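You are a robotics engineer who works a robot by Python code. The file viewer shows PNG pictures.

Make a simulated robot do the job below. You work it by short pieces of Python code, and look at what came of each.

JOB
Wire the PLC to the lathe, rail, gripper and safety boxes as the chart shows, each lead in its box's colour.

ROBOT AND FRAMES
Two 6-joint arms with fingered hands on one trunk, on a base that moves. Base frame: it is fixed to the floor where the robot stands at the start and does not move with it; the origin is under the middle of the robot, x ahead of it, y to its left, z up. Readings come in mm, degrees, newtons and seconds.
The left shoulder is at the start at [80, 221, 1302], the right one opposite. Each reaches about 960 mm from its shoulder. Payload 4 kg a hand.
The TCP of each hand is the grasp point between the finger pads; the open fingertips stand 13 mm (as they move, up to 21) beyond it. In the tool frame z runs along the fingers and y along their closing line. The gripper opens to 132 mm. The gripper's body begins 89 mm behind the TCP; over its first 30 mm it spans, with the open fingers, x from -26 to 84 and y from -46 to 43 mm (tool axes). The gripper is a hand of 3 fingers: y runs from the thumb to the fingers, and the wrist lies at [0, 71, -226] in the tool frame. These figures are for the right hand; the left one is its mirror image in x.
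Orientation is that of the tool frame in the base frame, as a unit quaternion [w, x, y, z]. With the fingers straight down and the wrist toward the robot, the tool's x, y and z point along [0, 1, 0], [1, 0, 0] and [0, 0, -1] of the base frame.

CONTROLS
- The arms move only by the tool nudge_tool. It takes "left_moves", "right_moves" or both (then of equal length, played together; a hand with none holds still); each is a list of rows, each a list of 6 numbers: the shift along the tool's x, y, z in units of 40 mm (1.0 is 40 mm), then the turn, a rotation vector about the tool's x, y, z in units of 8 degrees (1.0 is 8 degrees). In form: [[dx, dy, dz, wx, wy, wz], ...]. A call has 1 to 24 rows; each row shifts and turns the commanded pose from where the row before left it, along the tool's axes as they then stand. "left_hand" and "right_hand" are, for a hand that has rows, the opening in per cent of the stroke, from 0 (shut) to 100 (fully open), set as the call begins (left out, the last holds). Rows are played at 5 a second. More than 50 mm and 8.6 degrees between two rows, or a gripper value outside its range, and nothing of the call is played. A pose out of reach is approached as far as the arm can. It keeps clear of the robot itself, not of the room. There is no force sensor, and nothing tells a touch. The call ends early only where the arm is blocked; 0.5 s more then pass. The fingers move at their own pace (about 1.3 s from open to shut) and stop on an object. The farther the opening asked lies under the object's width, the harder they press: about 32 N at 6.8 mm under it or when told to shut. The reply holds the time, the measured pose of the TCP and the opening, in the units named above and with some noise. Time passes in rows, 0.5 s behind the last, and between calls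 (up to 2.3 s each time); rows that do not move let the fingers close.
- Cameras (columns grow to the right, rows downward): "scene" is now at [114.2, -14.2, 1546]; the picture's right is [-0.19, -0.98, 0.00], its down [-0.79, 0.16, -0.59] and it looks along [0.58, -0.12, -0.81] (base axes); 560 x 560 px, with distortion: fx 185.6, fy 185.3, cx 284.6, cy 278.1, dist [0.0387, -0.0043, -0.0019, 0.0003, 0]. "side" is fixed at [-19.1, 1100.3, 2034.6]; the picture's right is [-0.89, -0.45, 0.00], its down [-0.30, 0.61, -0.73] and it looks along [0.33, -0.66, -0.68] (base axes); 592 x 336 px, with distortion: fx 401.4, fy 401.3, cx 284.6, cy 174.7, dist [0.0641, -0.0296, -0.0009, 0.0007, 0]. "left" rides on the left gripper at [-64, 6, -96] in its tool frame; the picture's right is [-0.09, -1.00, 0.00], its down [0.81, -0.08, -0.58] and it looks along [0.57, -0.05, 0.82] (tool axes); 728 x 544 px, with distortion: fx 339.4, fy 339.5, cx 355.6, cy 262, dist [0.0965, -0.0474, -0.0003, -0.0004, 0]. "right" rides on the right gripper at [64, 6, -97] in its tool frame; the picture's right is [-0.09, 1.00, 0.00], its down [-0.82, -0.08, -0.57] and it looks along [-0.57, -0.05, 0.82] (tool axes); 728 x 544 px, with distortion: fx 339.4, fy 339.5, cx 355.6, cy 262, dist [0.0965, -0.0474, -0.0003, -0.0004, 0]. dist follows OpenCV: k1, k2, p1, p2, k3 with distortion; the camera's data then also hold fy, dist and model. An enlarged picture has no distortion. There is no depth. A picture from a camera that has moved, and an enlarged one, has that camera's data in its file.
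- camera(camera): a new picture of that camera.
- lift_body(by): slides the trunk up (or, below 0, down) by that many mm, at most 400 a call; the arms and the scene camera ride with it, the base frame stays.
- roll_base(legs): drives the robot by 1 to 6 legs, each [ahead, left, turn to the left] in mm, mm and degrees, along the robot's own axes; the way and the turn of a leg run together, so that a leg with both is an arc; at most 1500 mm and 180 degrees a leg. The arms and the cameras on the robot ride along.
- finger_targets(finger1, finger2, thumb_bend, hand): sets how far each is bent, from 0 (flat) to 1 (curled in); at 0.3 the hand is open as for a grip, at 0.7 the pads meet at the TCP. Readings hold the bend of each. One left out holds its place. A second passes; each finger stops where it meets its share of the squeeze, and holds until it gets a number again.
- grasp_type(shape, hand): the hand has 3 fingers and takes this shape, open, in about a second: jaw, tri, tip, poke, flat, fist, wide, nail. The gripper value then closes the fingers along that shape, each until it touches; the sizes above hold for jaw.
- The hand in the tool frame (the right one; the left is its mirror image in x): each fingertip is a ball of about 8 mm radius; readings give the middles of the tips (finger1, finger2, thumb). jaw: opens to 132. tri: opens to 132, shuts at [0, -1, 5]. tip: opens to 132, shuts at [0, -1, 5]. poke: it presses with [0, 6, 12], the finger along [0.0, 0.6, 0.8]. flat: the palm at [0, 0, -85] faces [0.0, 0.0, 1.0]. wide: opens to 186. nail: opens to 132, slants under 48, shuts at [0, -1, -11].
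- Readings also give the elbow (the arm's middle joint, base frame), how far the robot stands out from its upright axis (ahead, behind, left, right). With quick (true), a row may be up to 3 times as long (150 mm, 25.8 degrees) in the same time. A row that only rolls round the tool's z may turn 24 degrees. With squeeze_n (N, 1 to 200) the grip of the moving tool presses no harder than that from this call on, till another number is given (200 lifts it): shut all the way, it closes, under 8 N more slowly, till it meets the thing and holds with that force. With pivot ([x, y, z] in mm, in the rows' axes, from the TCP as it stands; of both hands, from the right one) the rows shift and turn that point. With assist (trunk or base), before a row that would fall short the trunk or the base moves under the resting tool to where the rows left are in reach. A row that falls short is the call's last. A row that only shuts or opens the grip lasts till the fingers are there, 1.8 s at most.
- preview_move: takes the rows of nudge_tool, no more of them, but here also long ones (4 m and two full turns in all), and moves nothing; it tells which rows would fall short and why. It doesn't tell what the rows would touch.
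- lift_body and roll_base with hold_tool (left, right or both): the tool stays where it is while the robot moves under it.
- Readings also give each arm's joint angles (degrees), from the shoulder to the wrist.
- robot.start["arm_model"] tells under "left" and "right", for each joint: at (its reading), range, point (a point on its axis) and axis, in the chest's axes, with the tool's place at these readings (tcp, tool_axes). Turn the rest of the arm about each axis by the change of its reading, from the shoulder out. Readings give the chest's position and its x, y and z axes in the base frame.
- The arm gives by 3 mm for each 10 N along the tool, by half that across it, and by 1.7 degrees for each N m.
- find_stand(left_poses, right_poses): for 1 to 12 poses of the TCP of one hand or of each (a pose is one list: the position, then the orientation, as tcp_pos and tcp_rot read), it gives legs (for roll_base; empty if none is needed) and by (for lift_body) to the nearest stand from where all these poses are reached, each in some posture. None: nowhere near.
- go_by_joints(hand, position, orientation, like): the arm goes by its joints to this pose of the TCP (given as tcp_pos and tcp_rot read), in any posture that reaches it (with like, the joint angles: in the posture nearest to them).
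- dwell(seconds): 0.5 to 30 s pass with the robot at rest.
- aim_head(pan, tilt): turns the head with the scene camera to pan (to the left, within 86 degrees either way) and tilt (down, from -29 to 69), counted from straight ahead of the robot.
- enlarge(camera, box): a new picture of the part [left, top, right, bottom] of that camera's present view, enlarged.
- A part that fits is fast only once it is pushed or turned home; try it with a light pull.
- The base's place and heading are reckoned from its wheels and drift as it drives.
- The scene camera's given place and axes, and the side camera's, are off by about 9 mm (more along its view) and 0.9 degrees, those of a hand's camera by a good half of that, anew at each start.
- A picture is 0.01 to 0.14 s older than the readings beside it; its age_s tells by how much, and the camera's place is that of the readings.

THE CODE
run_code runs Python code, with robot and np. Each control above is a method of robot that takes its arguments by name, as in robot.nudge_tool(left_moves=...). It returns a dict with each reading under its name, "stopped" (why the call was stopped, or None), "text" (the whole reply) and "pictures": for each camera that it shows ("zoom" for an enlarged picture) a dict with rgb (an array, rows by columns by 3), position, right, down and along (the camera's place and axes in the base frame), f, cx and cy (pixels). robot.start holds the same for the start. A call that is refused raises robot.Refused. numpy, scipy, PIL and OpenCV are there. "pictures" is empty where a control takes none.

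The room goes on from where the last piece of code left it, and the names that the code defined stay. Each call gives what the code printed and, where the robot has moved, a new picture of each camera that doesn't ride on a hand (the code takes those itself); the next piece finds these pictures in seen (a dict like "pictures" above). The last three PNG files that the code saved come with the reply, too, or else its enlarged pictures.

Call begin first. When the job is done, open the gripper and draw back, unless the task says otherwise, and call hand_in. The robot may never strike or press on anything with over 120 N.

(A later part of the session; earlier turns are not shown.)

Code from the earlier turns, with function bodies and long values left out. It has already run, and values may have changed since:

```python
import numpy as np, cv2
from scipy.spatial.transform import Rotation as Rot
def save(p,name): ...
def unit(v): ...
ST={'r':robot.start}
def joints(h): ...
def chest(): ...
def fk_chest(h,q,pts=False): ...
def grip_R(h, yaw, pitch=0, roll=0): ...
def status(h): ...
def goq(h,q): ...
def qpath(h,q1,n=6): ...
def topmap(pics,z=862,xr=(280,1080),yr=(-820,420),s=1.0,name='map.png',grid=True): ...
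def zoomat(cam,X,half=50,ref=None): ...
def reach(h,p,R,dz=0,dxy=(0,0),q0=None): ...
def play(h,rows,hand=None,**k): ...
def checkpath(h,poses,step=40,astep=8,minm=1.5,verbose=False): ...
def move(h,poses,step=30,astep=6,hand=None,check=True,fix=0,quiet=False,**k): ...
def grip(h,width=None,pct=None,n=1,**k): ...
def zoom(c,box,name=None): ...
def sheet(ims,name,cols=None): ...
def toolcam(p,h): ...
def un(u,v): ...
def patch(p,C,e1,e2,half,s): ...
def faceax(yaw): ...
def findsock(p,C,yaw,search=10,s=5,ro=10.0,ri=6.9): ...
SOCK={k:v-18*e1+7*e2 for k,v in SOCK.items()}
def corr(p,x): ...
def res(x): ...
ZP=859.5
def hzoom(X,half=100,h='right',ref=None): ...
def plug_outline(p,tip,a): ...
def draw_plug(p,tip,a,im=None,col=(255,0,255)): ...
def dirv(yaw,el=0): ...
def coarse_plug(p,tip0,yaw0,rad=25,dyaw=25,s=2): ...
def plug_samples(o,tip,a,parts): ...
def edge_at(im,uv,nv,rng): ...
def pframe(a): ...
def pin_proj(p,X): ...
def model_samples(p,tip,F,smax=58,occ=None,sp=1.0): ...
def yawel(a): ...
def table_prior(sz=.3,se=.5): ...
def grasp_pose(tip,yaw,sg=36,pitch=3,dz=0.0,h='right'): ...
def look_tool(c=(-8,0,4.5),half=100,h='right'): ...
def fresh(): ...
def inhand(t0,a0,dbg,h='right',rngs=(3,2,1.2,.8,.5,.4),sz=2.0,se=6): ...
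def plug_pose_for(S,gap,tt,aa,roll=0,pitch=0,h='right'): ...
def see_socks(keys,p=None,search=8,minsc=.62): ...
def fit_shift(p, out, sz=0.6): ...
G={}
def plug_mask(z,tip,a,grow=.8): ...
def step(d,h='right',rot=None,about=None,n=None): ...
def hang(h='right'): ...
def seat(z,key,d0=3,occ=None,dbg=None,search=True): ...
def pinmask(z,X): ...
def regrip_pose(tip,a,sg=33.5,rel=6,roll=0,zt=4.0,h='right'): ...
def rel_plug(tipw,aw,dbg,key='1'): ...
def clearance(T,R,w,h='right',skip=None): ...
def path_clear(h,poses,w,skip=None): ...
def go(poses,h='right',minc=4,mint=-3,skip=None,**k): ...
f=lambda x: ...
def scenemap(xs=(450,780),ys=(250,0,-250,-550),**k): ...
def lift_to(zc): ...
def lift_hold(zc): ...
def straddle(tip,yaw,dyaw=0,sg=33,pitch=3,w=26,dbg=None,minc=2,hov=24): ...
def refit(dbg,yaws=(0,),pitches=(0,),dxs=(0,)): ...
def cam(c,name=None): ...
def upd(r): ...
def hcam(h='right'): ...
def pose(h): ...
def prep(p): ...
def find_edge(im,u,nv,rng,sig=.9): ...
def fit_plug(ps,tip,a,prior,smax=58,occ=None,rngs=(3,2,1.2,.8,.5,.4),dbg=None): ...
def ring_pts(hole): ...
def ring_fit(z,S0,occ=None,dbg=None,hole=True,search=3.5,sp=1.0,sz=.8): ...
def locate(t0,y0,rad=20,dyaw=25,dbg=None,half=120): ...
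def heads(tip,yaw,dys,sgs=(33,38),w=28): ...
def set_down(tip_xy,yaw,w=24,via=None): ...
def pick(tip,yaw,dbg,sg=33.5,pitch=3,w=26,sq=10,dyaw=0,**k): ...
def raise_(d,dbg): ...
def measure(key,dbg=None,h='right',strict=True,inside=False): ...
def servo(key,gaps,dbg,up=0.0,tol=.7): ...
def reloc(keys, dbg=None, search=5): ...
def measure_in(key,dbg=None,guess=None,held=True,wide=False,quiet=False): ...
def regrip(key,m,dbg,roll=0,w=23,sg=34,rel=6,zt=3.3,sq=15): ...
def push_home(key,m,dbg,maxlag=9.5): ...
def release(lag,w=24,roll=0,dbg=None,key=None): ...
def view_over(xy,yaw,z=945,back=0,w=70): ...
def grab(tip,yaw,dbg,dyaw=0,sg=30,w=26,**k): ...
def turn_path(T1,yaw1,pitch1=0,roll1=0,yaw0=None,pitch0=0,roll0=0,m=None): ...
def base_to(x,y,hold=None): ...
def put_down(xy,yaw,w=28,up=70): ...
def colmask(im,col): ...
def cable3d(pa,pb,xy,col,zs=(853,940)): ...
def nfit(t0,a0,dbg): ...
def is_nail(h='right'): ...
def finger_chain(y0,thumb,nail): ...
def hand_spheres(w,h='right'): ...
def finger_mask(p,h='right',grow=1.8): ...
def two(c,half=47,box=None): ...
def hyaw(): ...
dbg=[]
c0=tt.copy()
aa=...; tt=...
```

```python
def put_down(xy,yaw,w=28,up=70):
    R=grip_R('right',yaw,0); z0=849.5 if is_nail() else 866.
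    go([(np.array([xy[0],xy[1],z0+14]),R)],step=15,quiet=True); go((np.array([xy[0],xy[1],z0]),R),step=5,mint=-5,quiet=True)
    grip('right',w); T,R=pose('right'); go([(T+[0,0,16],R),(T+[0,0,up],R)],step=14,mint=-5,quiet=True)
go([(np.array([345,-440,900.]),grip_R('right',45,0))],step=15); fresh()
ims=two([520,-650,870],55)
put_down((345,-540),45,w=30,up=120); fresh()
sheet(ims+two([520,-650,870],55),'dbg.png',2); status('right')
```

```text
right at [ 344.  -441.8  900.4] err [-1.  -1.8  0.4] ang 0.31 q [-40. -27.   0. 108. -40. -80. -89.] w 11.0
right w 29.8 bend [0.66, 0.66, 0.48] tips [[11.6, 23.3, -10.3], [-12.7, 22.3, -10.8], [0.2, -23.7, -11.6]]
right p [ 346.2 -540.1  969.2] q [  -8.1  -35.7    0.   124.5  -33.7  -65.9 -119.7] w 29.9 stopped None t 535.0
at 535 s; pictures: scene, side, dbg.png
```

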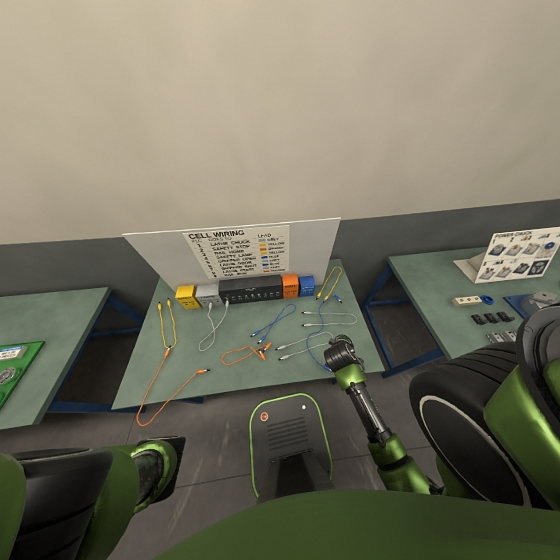

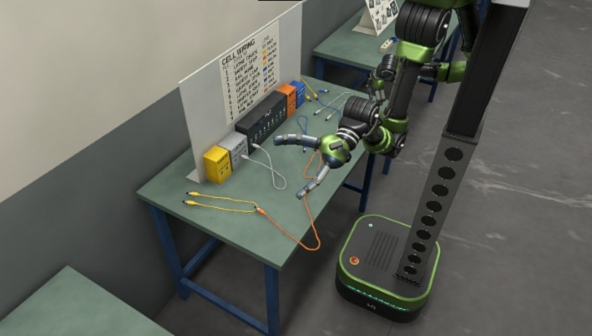

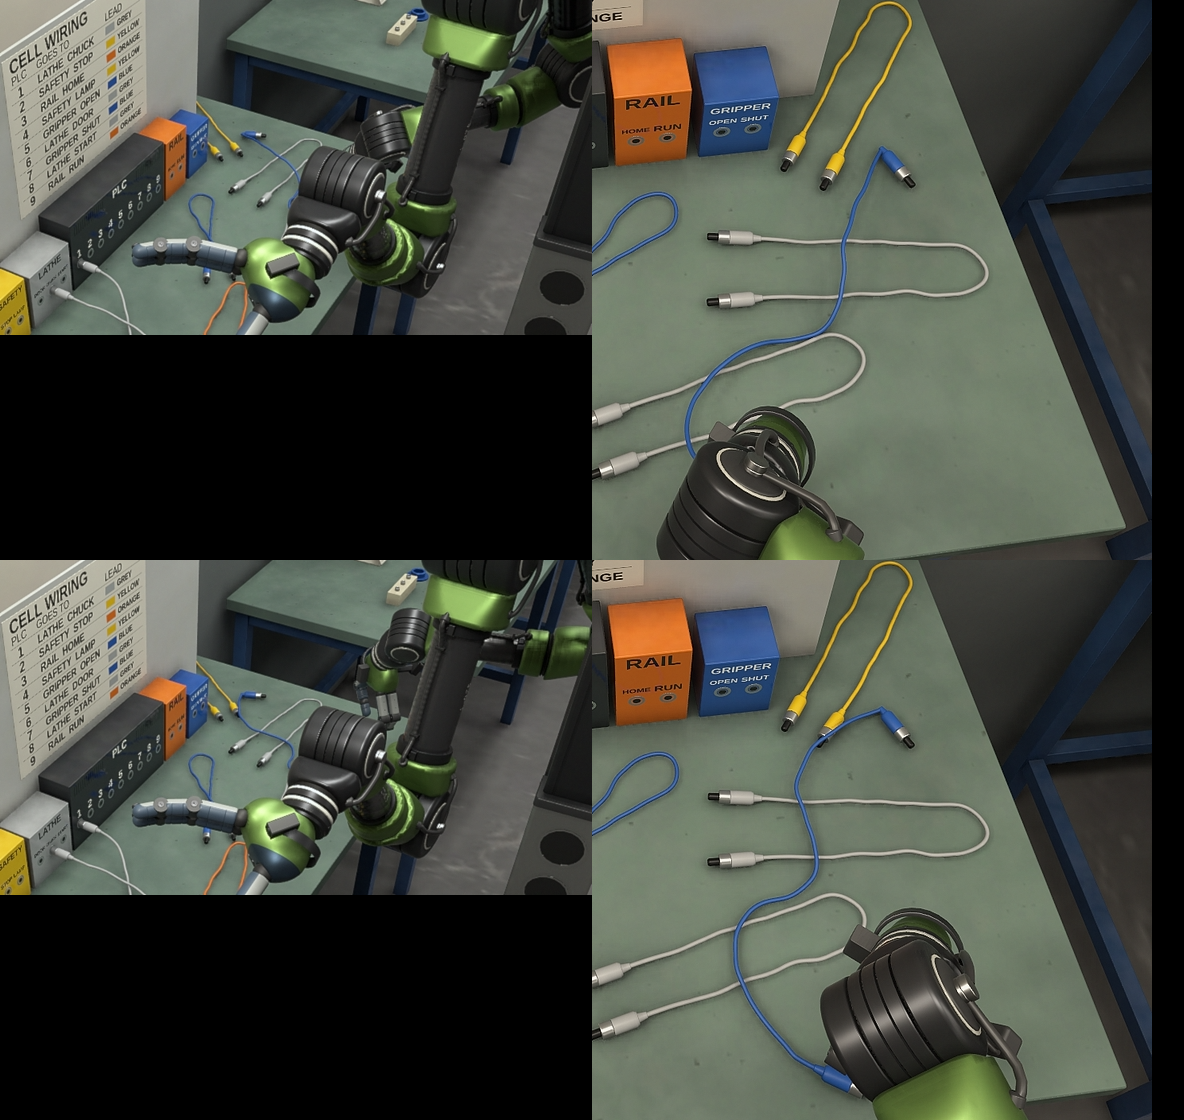

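```python
lib21=r'''
def ZB(): return -10.8 if is_nail() else 5.0
def look_tool(c=None,half=110,h='right'):
    T,R=pose(h); c=(-8,0,ZB()) if c is None else c; return hzoom(T+R@np.array(c,float),half,h)
def refit(dbg,yaws=(0,-4,4),pitches=(0,),dxs=(0,),quiet=False):
    T,R=pose('right'); tt,aa=G['tt'],G['aa']; sx=np.sign(aa[0]); z=look_tool((8*sx,0,ZB())); oc=finger_mask(z); best=None; c0=tt-aa*(tt[0]/aa[0]); s0=abs(tt[0]/aa[0])
    def pr(t,a):
        t_=R.T@(t-T); a_=R.T@a; c=t_-a_*(t_[0]/a_[0])
        return np.array([(c[2]-ZB()-.3)/1.5,np.degrees(a_[2]-aa[2])/5])
    for yw,pi,dx in [(y,p_,d) for y in yaws for p_ in pitches for d in dxs]:
        a0=unit(aa+[0,np.radians(yw),np.radians(pi)]); t0=np.array([0,c0[1]*.5,c0[2]])+a0*(s0+dx); d=[]
        t,a,inl=fit_plug(z,T+R@t0,R@a0,pr,occ=oc,dbg=d)
        if best is None or inl>best[2]: best=(t,a,inl,d[0])
        if inl>.9: break
    t,a,inl,im=best; dbg.append(im); tt,aa=R.T@(t-T),R.T@a; c=tt-aa*(tt[0]/aa[0])
    if inl>.6: G.update(tt=tt,aa=aa)
    if not quiet: print('in hand: tip',tt,'axis',c[1:],'yaw %.1f pitch %.1f'%(np.degrees(aa[1]),np.degrees(aa[2])),'inl %.2f'%inl,'w',ST['r']['right_grip_width'])
    return inl
def npick(tip,yaw,dbg,dyaw=0,sg=33.5,pitch=4,w=25,minc=2,sq=12,lift=30,roll=0):
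    assert is_nail()
    def gp(tip,yaw):
        R=grip_R('right',yaw+dyaw,pitch,roll); C=np.array([tip[0],tip[1],0])-dirv(yaw)*sg
        T=C-R@np.array([0,-.5,-11]); T[2]=848.2+12*np.sin(np.radians(abs(pitch))); return T,R
    tip=np.array([tip[0],tip[1],ZP]); T,R=gp(tip,yaw)
    go((T+[0,0,26],R),hand=w/1.32,step=20,minc=minc,quiet=True); fresh()
    z=hzoom(tip-dirv(yaw)*28,110); oc=finger_mask(z)
    t2,a2,inl=fit_plug(z,tip,dirv(yaw),table_prior(.7,1),occ=oc)
    if inl<.85:
        sc,t1,y1=coarse_plug(z,tip,yaw,rad=6,dyaw=7.5); r2=fit_plug(z,t1-dirv(y1),dirv(y1),table_prior(.7,1),occ=oc)
        if r2[2]>inl: t2,a2,inl=r2
    if inl<.6: dbg.append(draw_plug(z,t2,a2)[::-1,::-1]); raise RuntimeError('poor hover fit %.2f'%inl)
    tip,yaw=t2,yawel(a2)[0]; T,R=gp(tip,yaw)
    go((T+[0,0,6],R),step=10,minc=minc,quiet=True); fresh()
    z=hzoom(tip-dirv(yaw)*28,110); t3,a3,inl=fit_plug(z,tip,dirv(yaw),table_prior(.7,1),occ=finger_mask(z))
    if inl>.6: tip,yaw=t3,yawel(a3)[0]; T,R=gp(tip,yaw)
    go((T+[0,0,-2.0],R),step=5,minc=minc-1,mint=-5,quiet=True); fresh()
    Tc,Rc=pose('right'); G['tt'],G['aa']=Rc.T@(tip-Tc),Rc.T@dirv(yaw)
    r=play('right',[[0]*6],0,squeeze_n=5); fresh(); inl=refit([],quiet=True)
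    if ST['r']['right_grip_width']<8: refit(dbg); raise RuntimeError('missed')
    T,R=pose('right'); go((T+[0,0,lift],R),step=8,mint=-5,minc=1,quiet=True)
    play('right',[[0]*6],0,squeeze_n=sq); fresh(); inl=refit(dbg,(0,-4,4),(0,-3),(0,))
    if inl<.7 or ST['r']['right_grip_width']<7: raise RuntimeError('doubtful grip')
'''
open('lib21.py','w').write(lib21); exec(lib21)
for roll in (0,15,20,25,30,35):
    s=''
    for w in (11,22):
        T,R=plug_pose_for(SOCK['2'],-12,np.array([-34,-.5,-8.4]),unit([-1,0,.07]),roll); c=clearance(T,R,w); s+=' w%d: '%w+str({k:round(v,1) for k,v in c.items()})
    print(roll,s)
```

```text
0  w11: {'box': 0.3, 'board': 45.1, 'table': 41.5, 'plug': -10.4} w22: {'box': 0.3, 'board': 45.1, 'table': 41.5, 'plug': -12.7}
15  w11: {'box': 0.3, 'board': 45.1, 'table': 39.9, 'plug': -3.1} w22: {'box': 0.3, 'board': 45.1, 'table': 38.5, 'plug': -3.6}
20  w11: {'box': 0.3, 'board': 45.1, 'table': 38.8, 'plug': -0.5} w22: {'box': 0.3, 'board': 45.1, 'table': 36.9, 'plug': -1.3}
25  w11: {'box': 0.3, 'board': 45.1, 'table': 37.7, 'plug': 2.2} w22: {'box': 0.3, 'board': 45.1, 'table': 35.4, 'plug': 1.0}
30  w11: {'box': 0.3, 'board': 45.1, 'table': 36.7, 'plug': 4.8} w22: {'box': 0.3, 'board': 45.1, 'table': 33.9, 'plug': 3.3}
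35  w11: {'box': 0.3, 'board': 45.1, 'table': 35.3, 'plug': 6.7} w22: {'box': 0.3, 'board': 45.1, 'table': 32.2, 'plug': 5.7}
at 535 s; pictures: none, as the robot has not moved
```

```python
go(turn_path([480,-500,1000],10)); base_to(0,-20)
dbg=[]
try:
    go(turn_path([505,-215,935],-25),hand=45/1.32); fresh(); save(cam('right')['rgb'][::-1,::-1],'right.png')
    tip,yaw=locate((505,-183),143,dbg=dbg)
finally: sheet(dbg,'dbg.png',2)
```

```text
right at [ 479.5 -503.2  999.6] err [-0.5 -3.2 -0.4] ang 0.36 q [ -14.   -7.    0.  110.  -41. -102.  -95.] w 29.9
base [3.6, -22.6, -0.3] None
right at [ 504.  -217.1  934.7] err [-1.  -2.1 -0.3] ang 0.18 q [ -12.   13.    0.   75.  -34. -111.  -59.] w 43.9
plug [ 535.  -187.4  858.8] yaw 112.4 sc 1.87 inl 0.87 gap 207.2
at 542 s; pictures: scene, side, right.png, dbg.png
```

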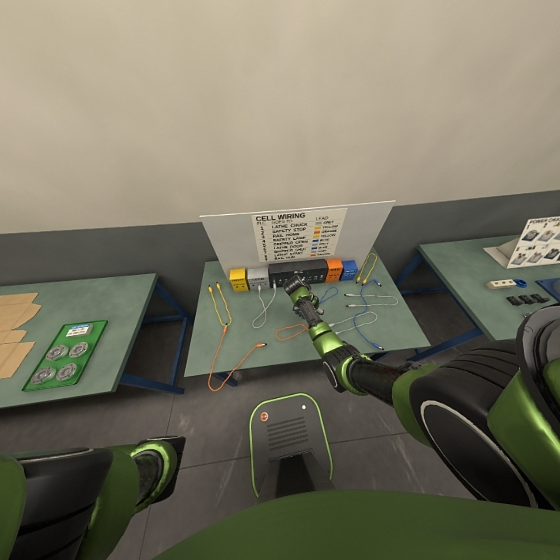

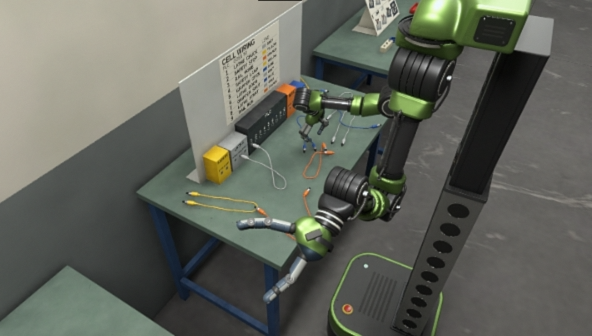

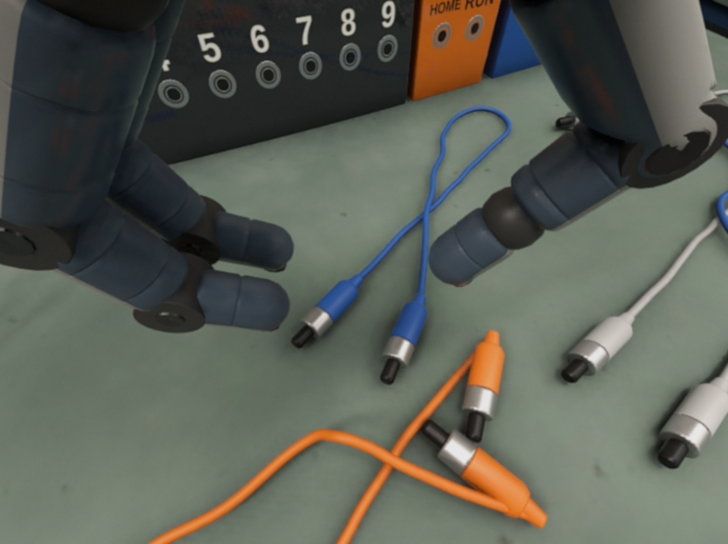

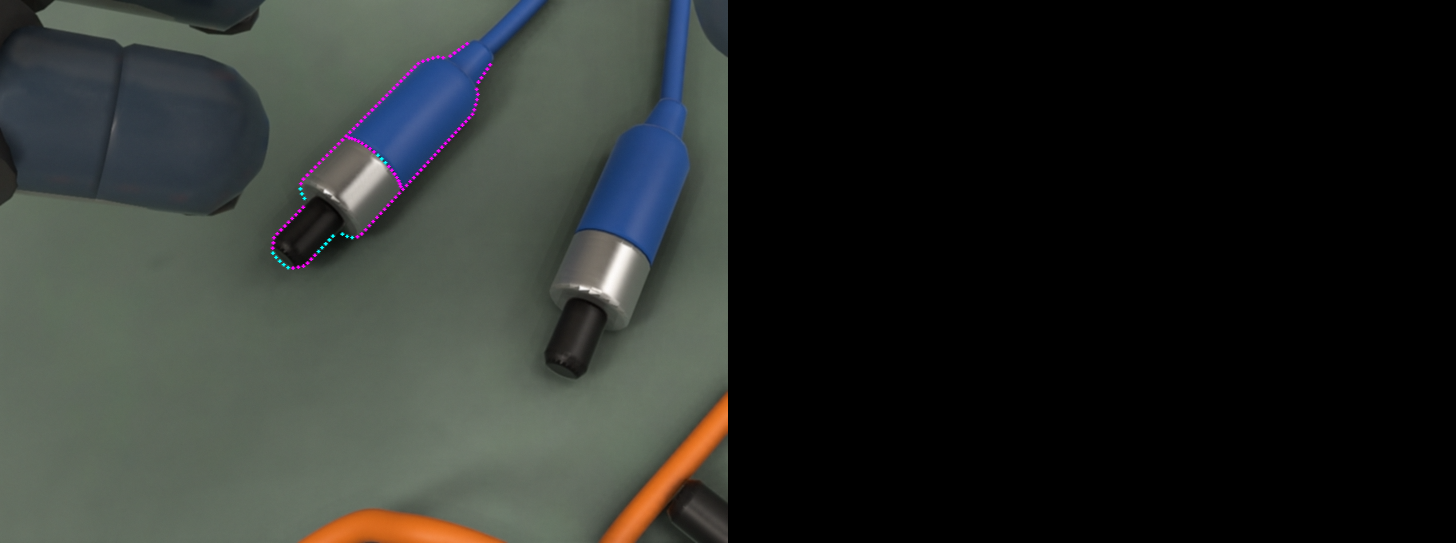

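```python
dbg=[]
try:
    C=tip-dirv(yaw)*30
    go(turn_path([C[0],C[1],885],-68),hand=25/1.32)
    npick(tip,yaw,dbg,dyaw=180,sg=30,pitch=0,lift=25)
    go(turn_path([560,-215,900],10),step=15,quiet=True)
    go([(np.array([590,-230,1150.]),grip_R('right',30,20)),(np.array([600,-230,1400.]),grip_R('right',35,45))],step=20); upd(robot.dwell(seconds=1.5))
    refit(dbg); dbg+=two([580,-220,950],55)
finally: sheet(dbg,'dbg.png',2)
```

```text
right at [ 545.1 -216.1  886.9] err [-1.4 -1.   1.9] ang 0.38 q [  -6.   31.    0.   40.  -11. -109.  -16.] w 24.3
path fails at [ 547.4 -215.2  854.2] [ -6.2  41.9   0.   12.1 -10.5 -92.5 -13.2] 3.1
Traceback (most recent call last):
  File "code109", line 10, in <module>
    finally: sheet(dbg,'dbg.png',2)
             ~~~~~^^^^^^^^^^^^^^^^^
ValueError: max() iterable argument is empty
at 545 s; pictures: scene, side, 1033_zoom.png
```

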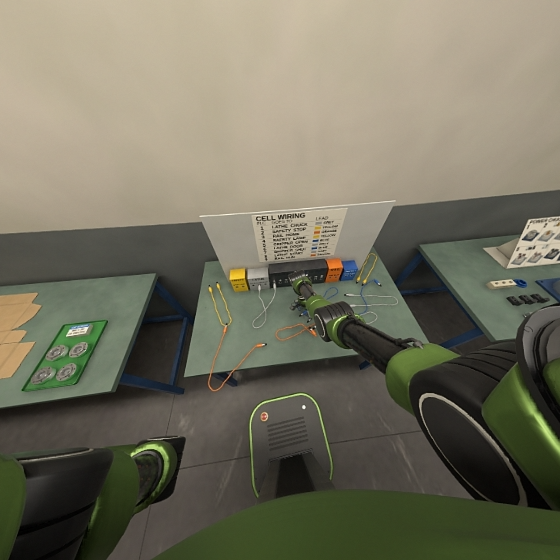

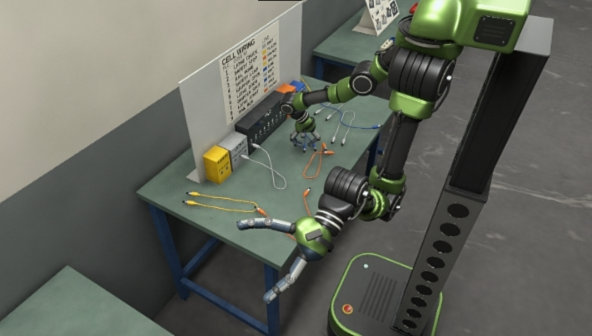

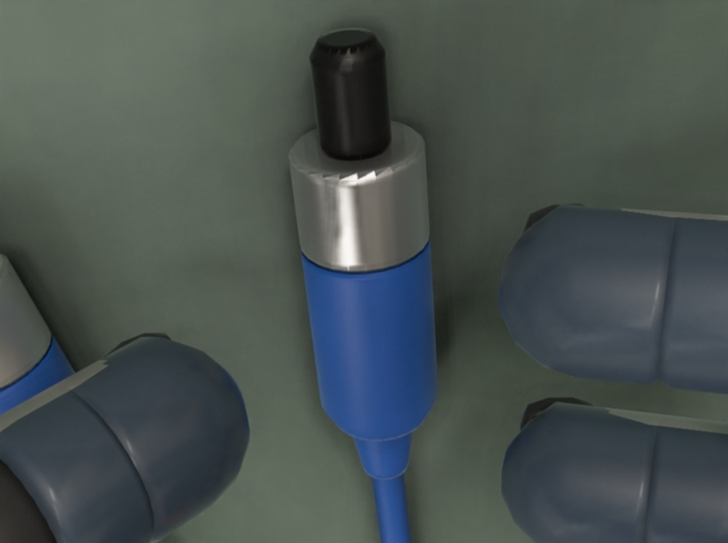

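```python
lib22=r'''
_T0,_R0,_P0=fk_chest('right',np.zeros(7),True)
_WT=_R0.T@(_P0[5]-_T0); _SH=_P0[1]; _u=_P0[3]-_P0[1]; _f=_P0[5]-_P0[3]
def _ax(i):
    q=np.zeros(7); q[i]=1; return unit(Rot.from_matrix(fk_chest('right',q)[1]@_R0.T).as_rotvec())
_A=[_ax(i) if i!=2 else None for i in range(7)]
_L1=np.hypot(_u[0],_u[2]); _L2=np.hypot(_f[0],_f[2]); _a1=np.arctan2(_u[2],_u[0]); _a2=np.arctan2(_f[2],_f[0])
def fast_ik(T,R,c):
    W=T+R@_WT-c-_SH; rho=np.hypot(W[0],W[1]); D=np.hypot(rho,W[2])
    if D>=_L1+_L2-.5: return None
    az=np.arctan2(W[1],W[0]); b=np.arccos((D*D-_L1**2-_L2**2)/(2*_L1*_L2)); al=np.arctan2(W[2],rho)-np.arctan2(_L2*np.sin(b),_L1+_L2*np.cos(b))
    q1=-np.degrees(az); q2=np.degrees(al-_a1); q4=np.degrees(b-(_a2-_a1))
    M=(Rot.from_rotvec(_A[0]*np.radians(q1))*Rot.from_rotvec(_A[1]*np.radians(q2+q4))).as_matrix().T@R@_R0.T
    B=np.array([_A[4],_A[5],np.cross(_A[4],_A[5])]).T; M=B.T@M@B
    q6=-np.degrees(np.arccos(np.clip(M[0,0],-1,1))); q5=np.degrees(np.arctan2(-M[1,0],M[2,0])); q7=np.degrees(np.arctan2(-M[0,1],-M[0,2]))
    return np.array([q1,(q2+180)%360-180,0,q4,q5,q6,q7])
def qscore(q):
    if q is None: return -99
    return min(115+q[5],(q[3]-18)*.45,(147-q[3])*.6,(172-abs(q[6]))*.6,(110-abs(q[4]))*.5,(100-abs(q[0]))*.5,(q[1]+55)*.5,-q[5]-12)
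def plan_stand(poses,want=9,move_base=True,zs=None,quiet=False):
    bx,by,bh=ST['r']['robot x, y, heading']; c=chest()[0]; off=c-np.array([bx,by,0]); best=None
    X=[bx] if not move_base else [bx]+list(range(-200,101,30)); Y=[by] if not move_base else [by]+list(range(-420,421,35))
    for x in X:
        for y in Y:
            if x>75 and y>20 or y>300 and x>20: continue
            for z in (zs or [c[2],1380,1430,1480,1520,1550,1580]):
                cost=(np.hypot(x-bx,y-by)>1)*1.5+np.hypot(x-bx,y-by)/150+abs(z-c[2])/150
                if best is not None and want-cost<best[0]: continue
                cc=np.array([x+off[0],y+off[1],z]); s=99
                for T,R in poses:
                    s=min(s,qscore(fast_ik(T,R,cc)))
                    if best is not None and min(s,want)-cost<best[0]: break
                v=min(s,want)-cost
                if best is None or v>best[0]: best=(v,x,y,z,s)
    if not quiet: print('stand',np.round(best[1:],1))
    return best[1:]
def sheet(ims,name,cols=None):
    if not ims: return
    ims=[np.asarray(i['rgb'] if isinstance(i,dict) else i) for i in ims]
    cols=min(cols or len(ims),len(ims)); H=max(i.shape[0] for i in ims); W=max(i.shape[1] for i in ims)
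    out=np.zeros((H*((len(ims)+cols-1)//cols),W*cols,3),np.uint8)
    for k,i in enumerate(ims): out[(k//cols)*H:(k//cols)*H+i.shape[0],(k%cols)*W:(k%cols)*W+i.shape[1]]=i
    if out.shape[1]>1100: out=cv2.resize(out,None,fx=1100/out.shape[1],fy=1100/out.shape[1],interpolation=cv2.INTER_AREA)
    save(out,name)
'''
open('lib22.py','w').write(lib22); exec(lib22)
print(fast_ik(*pose('right'),chest()[0]),joints('right'))
C=tip-dirv(yaw)*30; Rg=grip_R('right',yaw+180,0)
x_,y_,z_,s_=plan_stand([(np.array([C[0],C[1],zz]),Rg) for zz in (846,878)],move_base=False,zs=[1570,1555,1540,1525,1510])
dbg=[]
try:
    lift_hold(z_)
    npick(tip,yaw,dbg,dyaw=180,sg=30,pitch=0,lift=22)
    go(turn_path([560,-215,890],10),step=15,quiet=True); lift_hold(1575)
    go([(np.array([590,-230,1150.]),grip_R('right',30,20)),(np.array([600,-230,1400.]),grip_R('right',35,45))],step=20); upd(robot.dwell(seconds=1.5))
    refit(dbg); dbg+=two([580,-220,950],55)
finally: sheet(dbg,'dbg.png',2)
```

```text
[  -5.8   33.6    0.    31.6  -10.7 -103.9  -15.5] [  -6.3   33.2    0.    32.6  -10.6 -104.3  -15.5]
stand [   3.6  -22.7 1540.     1.8]
in hand: tip [ 30.6  -0.5 -11.3] axis [ -0.6 -10.4] yaw 0.1 pitch -1.6 inl 0.85 w 10.5
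right at [ 597.5 -232.3 1402.1] err [-2.5 -2.3  2.1] ang 0.20 q [   4.   25.    0.  135.   -9. -104. -119.] w 10.4
in hand: tip [ 30.4  -1.  -10.9] axis [-0.7 -9.5] yaw -0.6 pitch -2.6 inl 0.74 w 10.4
at 569 s; pictures: scene, side, dbg.png
```

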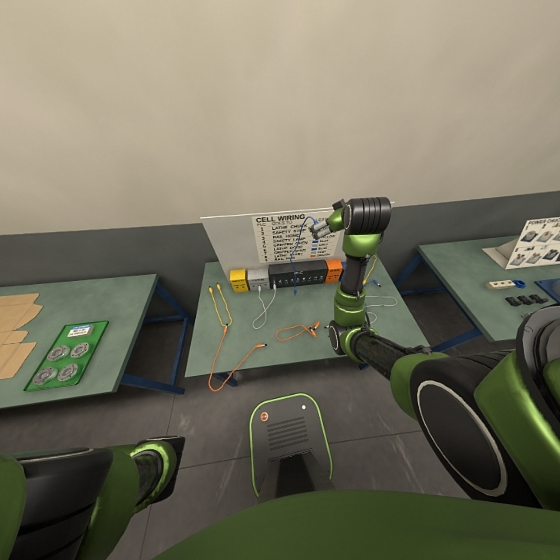

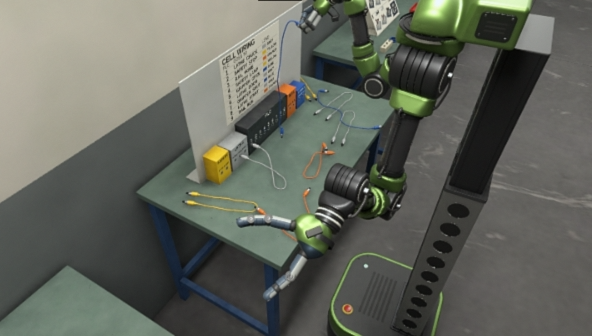

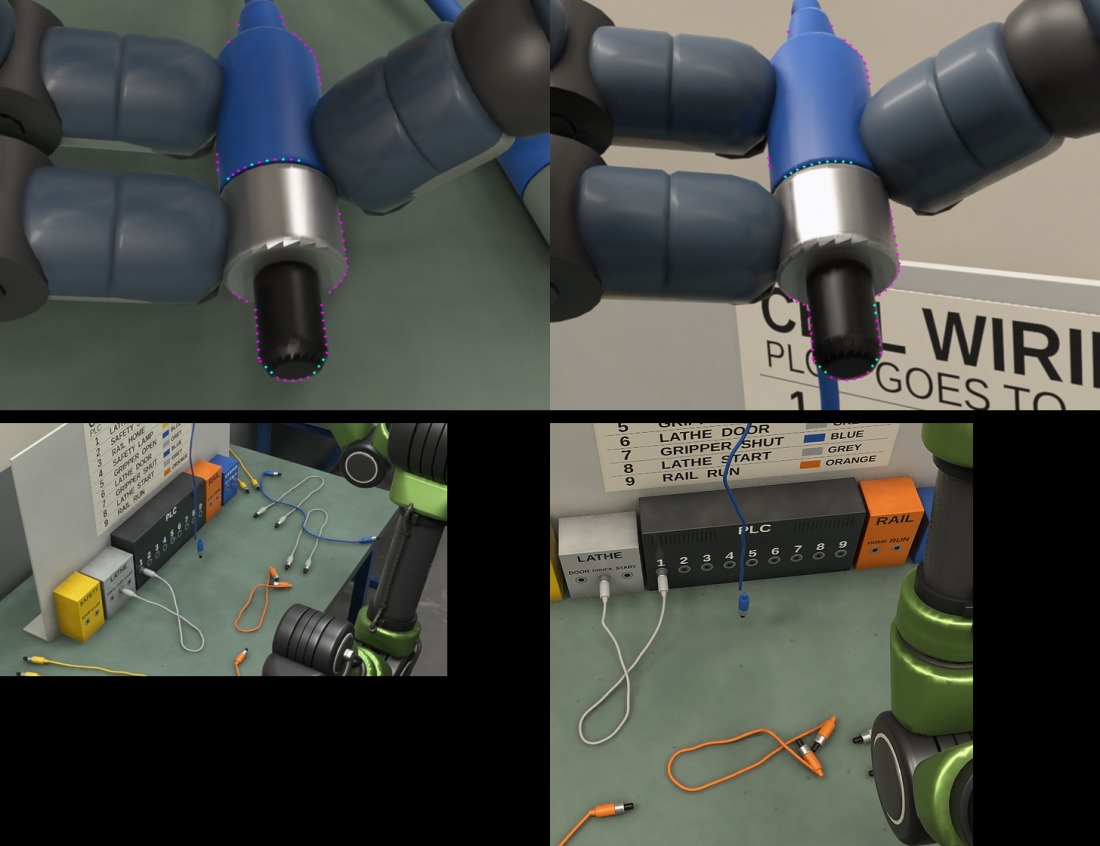

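```python
import os
os.chdir('/workdir/runs/start0')
fs=['lib.py']+[f'lib{i}.py' for i in range(2,23)]
tot=0
for f in fs:
    if os.path.exists(f):
        s=open(f).read(); tot+=len(s); print(f,len(s))
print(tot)
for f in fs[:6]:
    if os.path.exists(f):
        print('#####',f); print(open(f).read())
```

```text
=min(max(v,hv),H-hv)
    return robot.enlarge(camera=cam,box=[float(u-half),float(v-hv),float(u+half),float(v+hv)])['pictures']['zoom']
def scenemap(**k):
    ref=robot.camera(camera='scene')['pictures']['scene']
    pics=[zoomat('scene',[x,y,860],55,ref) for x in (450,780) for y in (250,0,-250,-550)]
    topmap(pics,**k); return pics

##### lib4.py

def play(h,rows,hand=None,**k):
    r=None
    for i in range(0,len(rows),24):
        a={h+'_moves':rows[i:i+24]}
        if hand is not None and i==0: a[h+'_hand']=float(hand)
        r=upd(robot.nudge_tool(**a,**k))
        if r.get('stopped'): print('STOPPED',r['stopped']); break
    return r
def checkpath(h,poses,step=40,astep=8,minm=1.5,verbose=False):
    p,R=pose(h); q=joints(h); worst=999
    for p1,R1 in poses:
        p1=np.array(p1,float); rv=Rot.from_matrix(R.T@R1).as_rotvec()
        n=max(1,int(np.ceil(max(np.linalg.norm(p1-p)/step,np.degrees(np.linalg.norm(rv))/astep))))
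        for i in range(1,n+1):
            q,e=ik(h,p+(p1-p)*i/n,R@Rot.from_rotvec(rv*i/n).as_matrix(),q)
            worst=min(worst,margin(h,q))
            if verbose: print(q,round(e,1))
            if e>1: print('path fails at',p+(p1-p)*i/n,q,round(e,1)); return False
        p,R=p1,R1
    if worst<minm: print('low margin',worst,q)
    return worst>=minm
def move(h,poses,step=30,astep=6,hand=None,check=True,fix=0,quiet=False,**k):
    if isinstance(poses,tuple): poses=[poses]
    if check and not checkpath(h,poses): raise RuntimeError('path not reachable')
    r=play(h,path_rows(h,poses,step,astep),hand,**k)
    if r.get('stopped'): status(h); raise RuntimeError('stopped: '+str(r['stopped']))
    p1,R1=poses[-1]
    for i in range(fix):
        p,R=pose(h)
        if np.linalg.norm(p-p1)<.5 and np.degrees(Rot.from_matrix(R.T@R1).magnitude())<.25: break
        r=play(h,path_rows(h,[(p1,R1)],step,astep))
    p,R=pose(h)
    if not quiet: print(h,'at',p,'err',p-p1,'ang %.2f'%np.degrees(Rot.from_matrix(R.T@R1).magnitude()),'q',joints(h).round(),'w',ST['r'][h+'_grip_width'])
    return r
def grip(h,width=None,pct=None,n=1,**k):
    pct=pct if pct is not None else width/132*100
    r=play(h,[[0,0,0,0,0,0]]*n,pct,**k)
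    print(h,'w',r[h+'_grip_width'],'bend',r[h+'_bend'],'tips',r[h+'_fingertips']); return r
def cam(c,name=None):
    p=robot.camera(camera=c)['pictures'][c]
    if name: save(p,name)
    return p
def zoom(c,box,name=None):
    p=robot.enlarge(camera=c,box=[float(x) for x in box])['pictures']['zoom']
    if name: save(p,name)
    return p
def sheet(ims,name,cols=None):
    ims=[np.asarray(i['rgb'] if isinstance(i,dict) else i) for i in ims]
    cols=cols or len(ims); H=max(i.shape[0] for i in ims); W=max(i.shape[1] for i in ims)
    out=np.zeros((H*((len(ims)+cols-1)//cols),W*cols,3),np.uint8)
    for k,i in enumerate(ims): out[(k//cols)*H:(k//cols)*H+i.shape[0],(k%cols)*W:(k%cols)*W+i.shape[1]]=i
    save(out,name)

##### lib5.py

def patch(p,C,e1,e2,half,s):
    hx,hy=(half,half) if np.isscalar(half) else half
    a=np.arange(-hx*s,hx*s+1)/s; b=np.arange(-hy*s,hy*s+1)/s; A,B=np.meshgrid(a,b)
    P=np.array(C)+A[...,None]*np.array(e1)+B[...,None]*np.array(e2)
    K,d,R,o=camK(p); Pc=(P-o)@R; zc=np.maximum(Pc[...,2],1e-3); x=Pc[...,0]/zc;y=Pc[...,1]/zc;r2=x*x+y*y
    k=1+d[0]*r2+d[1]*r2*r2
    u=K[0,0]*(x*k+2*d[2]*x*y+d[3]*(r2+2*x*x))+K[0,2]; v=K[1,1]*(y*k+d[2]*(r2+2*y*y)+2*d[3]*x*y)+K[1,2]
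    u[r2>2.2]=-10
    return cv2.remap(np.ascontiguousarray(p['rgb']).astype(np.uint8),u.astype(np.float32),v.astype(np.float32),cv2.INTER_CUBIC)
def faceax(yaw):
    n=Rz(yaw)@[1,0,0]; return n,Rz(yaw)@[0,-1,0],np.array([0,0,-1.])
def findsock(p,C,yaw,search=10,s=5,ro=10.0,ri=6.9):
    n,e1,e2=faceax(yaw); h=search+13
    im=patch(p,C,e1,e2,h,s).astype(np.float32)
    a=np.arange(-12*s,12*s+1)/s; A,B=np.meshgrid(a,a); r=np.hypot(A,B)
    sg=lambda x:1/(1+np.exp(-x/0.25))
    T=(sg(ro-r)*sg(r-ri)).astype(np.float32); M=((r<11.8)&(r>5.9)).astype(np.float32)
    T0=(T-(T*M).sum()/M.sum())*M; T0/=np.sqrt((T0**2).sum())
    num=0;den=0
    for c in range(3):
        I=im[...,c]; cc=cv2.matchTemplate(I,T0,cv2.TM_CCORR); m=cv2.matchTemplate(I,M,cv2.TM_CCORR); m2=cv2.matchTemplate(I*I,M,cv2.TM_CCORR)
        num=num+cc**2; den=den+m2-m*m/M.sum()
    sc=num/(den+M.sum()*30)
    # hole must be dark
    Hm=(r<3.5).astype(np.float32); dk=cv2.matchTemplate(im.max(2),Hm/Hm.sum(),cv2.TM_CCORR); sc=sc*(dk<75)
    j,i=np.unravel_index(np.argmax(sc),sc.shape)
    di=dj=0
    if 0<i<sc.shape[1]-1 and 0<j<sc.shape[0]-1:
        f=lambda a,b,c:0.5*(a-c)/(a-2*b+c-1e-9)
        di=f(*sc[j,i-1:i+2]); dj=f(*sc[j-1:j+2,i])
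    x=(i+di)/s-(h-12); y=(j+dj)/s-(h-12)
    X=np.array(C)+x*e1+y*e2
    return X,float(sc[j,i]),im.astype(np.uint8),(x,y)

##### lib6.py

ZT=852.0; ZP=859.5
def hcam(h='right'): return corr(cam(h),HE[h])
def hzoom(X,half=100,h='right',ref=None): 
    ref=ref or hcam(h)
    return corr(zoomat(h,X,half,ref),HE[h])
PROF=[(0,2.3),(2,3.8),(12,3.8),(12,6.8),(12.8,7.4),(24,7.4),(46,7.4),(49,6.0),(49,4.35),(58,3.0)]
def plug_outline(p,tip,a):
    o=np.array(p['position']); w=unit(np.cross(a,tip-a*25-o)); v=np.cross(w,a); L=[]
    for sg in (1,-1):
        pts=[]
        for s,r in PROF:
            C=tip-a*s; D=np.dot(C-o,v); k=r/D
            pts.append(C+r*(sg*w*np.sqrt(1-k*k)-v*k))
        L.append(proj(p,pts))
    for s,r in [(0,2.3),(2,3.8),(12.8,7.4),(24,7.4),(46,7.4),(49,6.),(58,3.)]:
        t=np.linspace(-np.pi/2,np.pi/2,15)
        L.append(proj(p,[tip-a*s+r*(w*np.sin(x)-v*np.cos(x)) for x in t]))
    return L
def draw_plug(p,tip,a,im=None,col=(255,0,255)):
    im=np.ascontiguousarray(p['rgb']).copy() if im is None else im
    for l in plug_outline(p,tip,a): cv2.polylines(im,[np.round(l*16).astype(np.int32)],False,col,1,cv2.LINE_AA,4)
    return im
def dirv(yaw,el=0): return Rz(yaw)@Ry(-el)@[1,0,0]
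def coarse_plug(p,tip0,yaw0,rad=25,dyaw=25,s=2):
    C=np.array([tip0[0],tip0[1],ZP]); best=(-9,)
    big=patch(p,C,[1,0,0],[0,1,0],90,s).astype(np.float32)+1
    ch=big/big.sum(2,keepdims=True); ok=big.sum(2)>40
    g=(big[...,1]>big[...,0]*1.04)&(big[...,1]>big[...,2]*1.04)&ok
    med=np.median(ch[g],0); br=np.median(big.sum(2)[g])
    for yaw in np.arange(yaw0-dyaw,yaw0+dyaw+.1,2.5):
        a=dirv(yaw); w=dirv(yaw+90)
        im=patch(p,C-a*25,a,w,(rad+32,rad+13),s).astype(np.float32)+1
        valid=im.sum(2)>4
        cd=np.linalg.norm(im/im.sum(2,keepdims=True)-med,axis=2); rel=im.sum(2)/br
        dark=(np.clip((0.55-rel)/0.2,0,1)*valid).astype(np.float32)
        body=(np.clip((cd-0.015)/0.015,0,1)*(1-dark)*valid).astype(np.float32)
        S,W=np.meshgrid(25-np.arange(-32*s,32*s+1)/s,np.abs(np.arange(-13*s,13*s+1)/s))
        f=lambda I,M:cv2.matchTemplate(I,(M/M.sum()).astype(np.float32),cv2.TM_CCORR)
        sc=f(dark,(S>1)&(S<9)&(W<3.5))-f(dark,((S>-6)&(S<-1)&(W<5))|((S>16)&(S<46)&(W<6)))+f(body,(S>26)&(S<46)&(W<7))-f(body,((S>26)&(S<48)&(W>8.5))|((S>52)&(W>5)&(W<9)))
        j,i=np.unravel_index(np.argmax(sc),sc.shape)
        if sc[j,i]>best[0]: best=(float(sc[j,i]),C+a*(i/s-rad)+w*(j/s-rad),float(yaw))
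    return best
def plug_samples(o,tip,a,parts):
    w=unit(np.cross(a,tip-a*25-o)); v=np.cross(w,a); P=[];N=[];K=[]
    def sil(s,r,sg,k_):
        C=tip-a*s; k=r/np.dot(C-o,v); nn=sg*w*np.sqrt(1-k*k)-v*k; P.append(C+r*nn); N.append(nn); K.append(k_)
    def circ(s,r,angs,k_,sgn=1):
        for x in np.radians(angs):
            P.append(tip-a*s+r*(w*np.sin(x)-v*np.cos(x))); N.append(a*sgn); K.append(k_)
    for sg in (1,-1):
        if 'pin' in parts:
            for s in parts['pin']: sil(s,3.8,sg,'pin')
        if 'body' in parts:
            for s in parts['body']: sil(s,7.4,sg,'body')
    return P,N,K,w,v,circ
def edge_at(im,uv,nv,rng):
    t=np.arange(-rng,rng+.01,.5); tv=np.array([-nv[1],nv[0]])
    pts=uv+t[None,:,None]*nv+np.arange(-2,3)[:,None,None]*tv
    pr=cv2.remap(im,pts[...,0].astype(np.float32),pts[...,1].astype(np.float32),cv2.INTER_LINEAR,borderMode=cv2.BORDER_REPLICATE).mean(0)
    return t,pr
at 569 s; pictures: none, as the robot has not moved
```

```python
txt=''
for f in fs:
    if os.path.exists(f): txt+='##### '+f+'\n'+open(f).read()+'\n'
L=txt.split('\n'); parts=[];cur=''
for l in L:
    if len(cur)+len(l)>14000: parts.append(cur);cur=''
    cur+=l+'\n'
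parts.append(cur)
for i,p in enumerate(parts): open(f'part{i}.txt','w').write(p)
print(len(parts),len(txt))
```

```text
4 50011
at 569 s; pictures: none, as the robot has not moved
```

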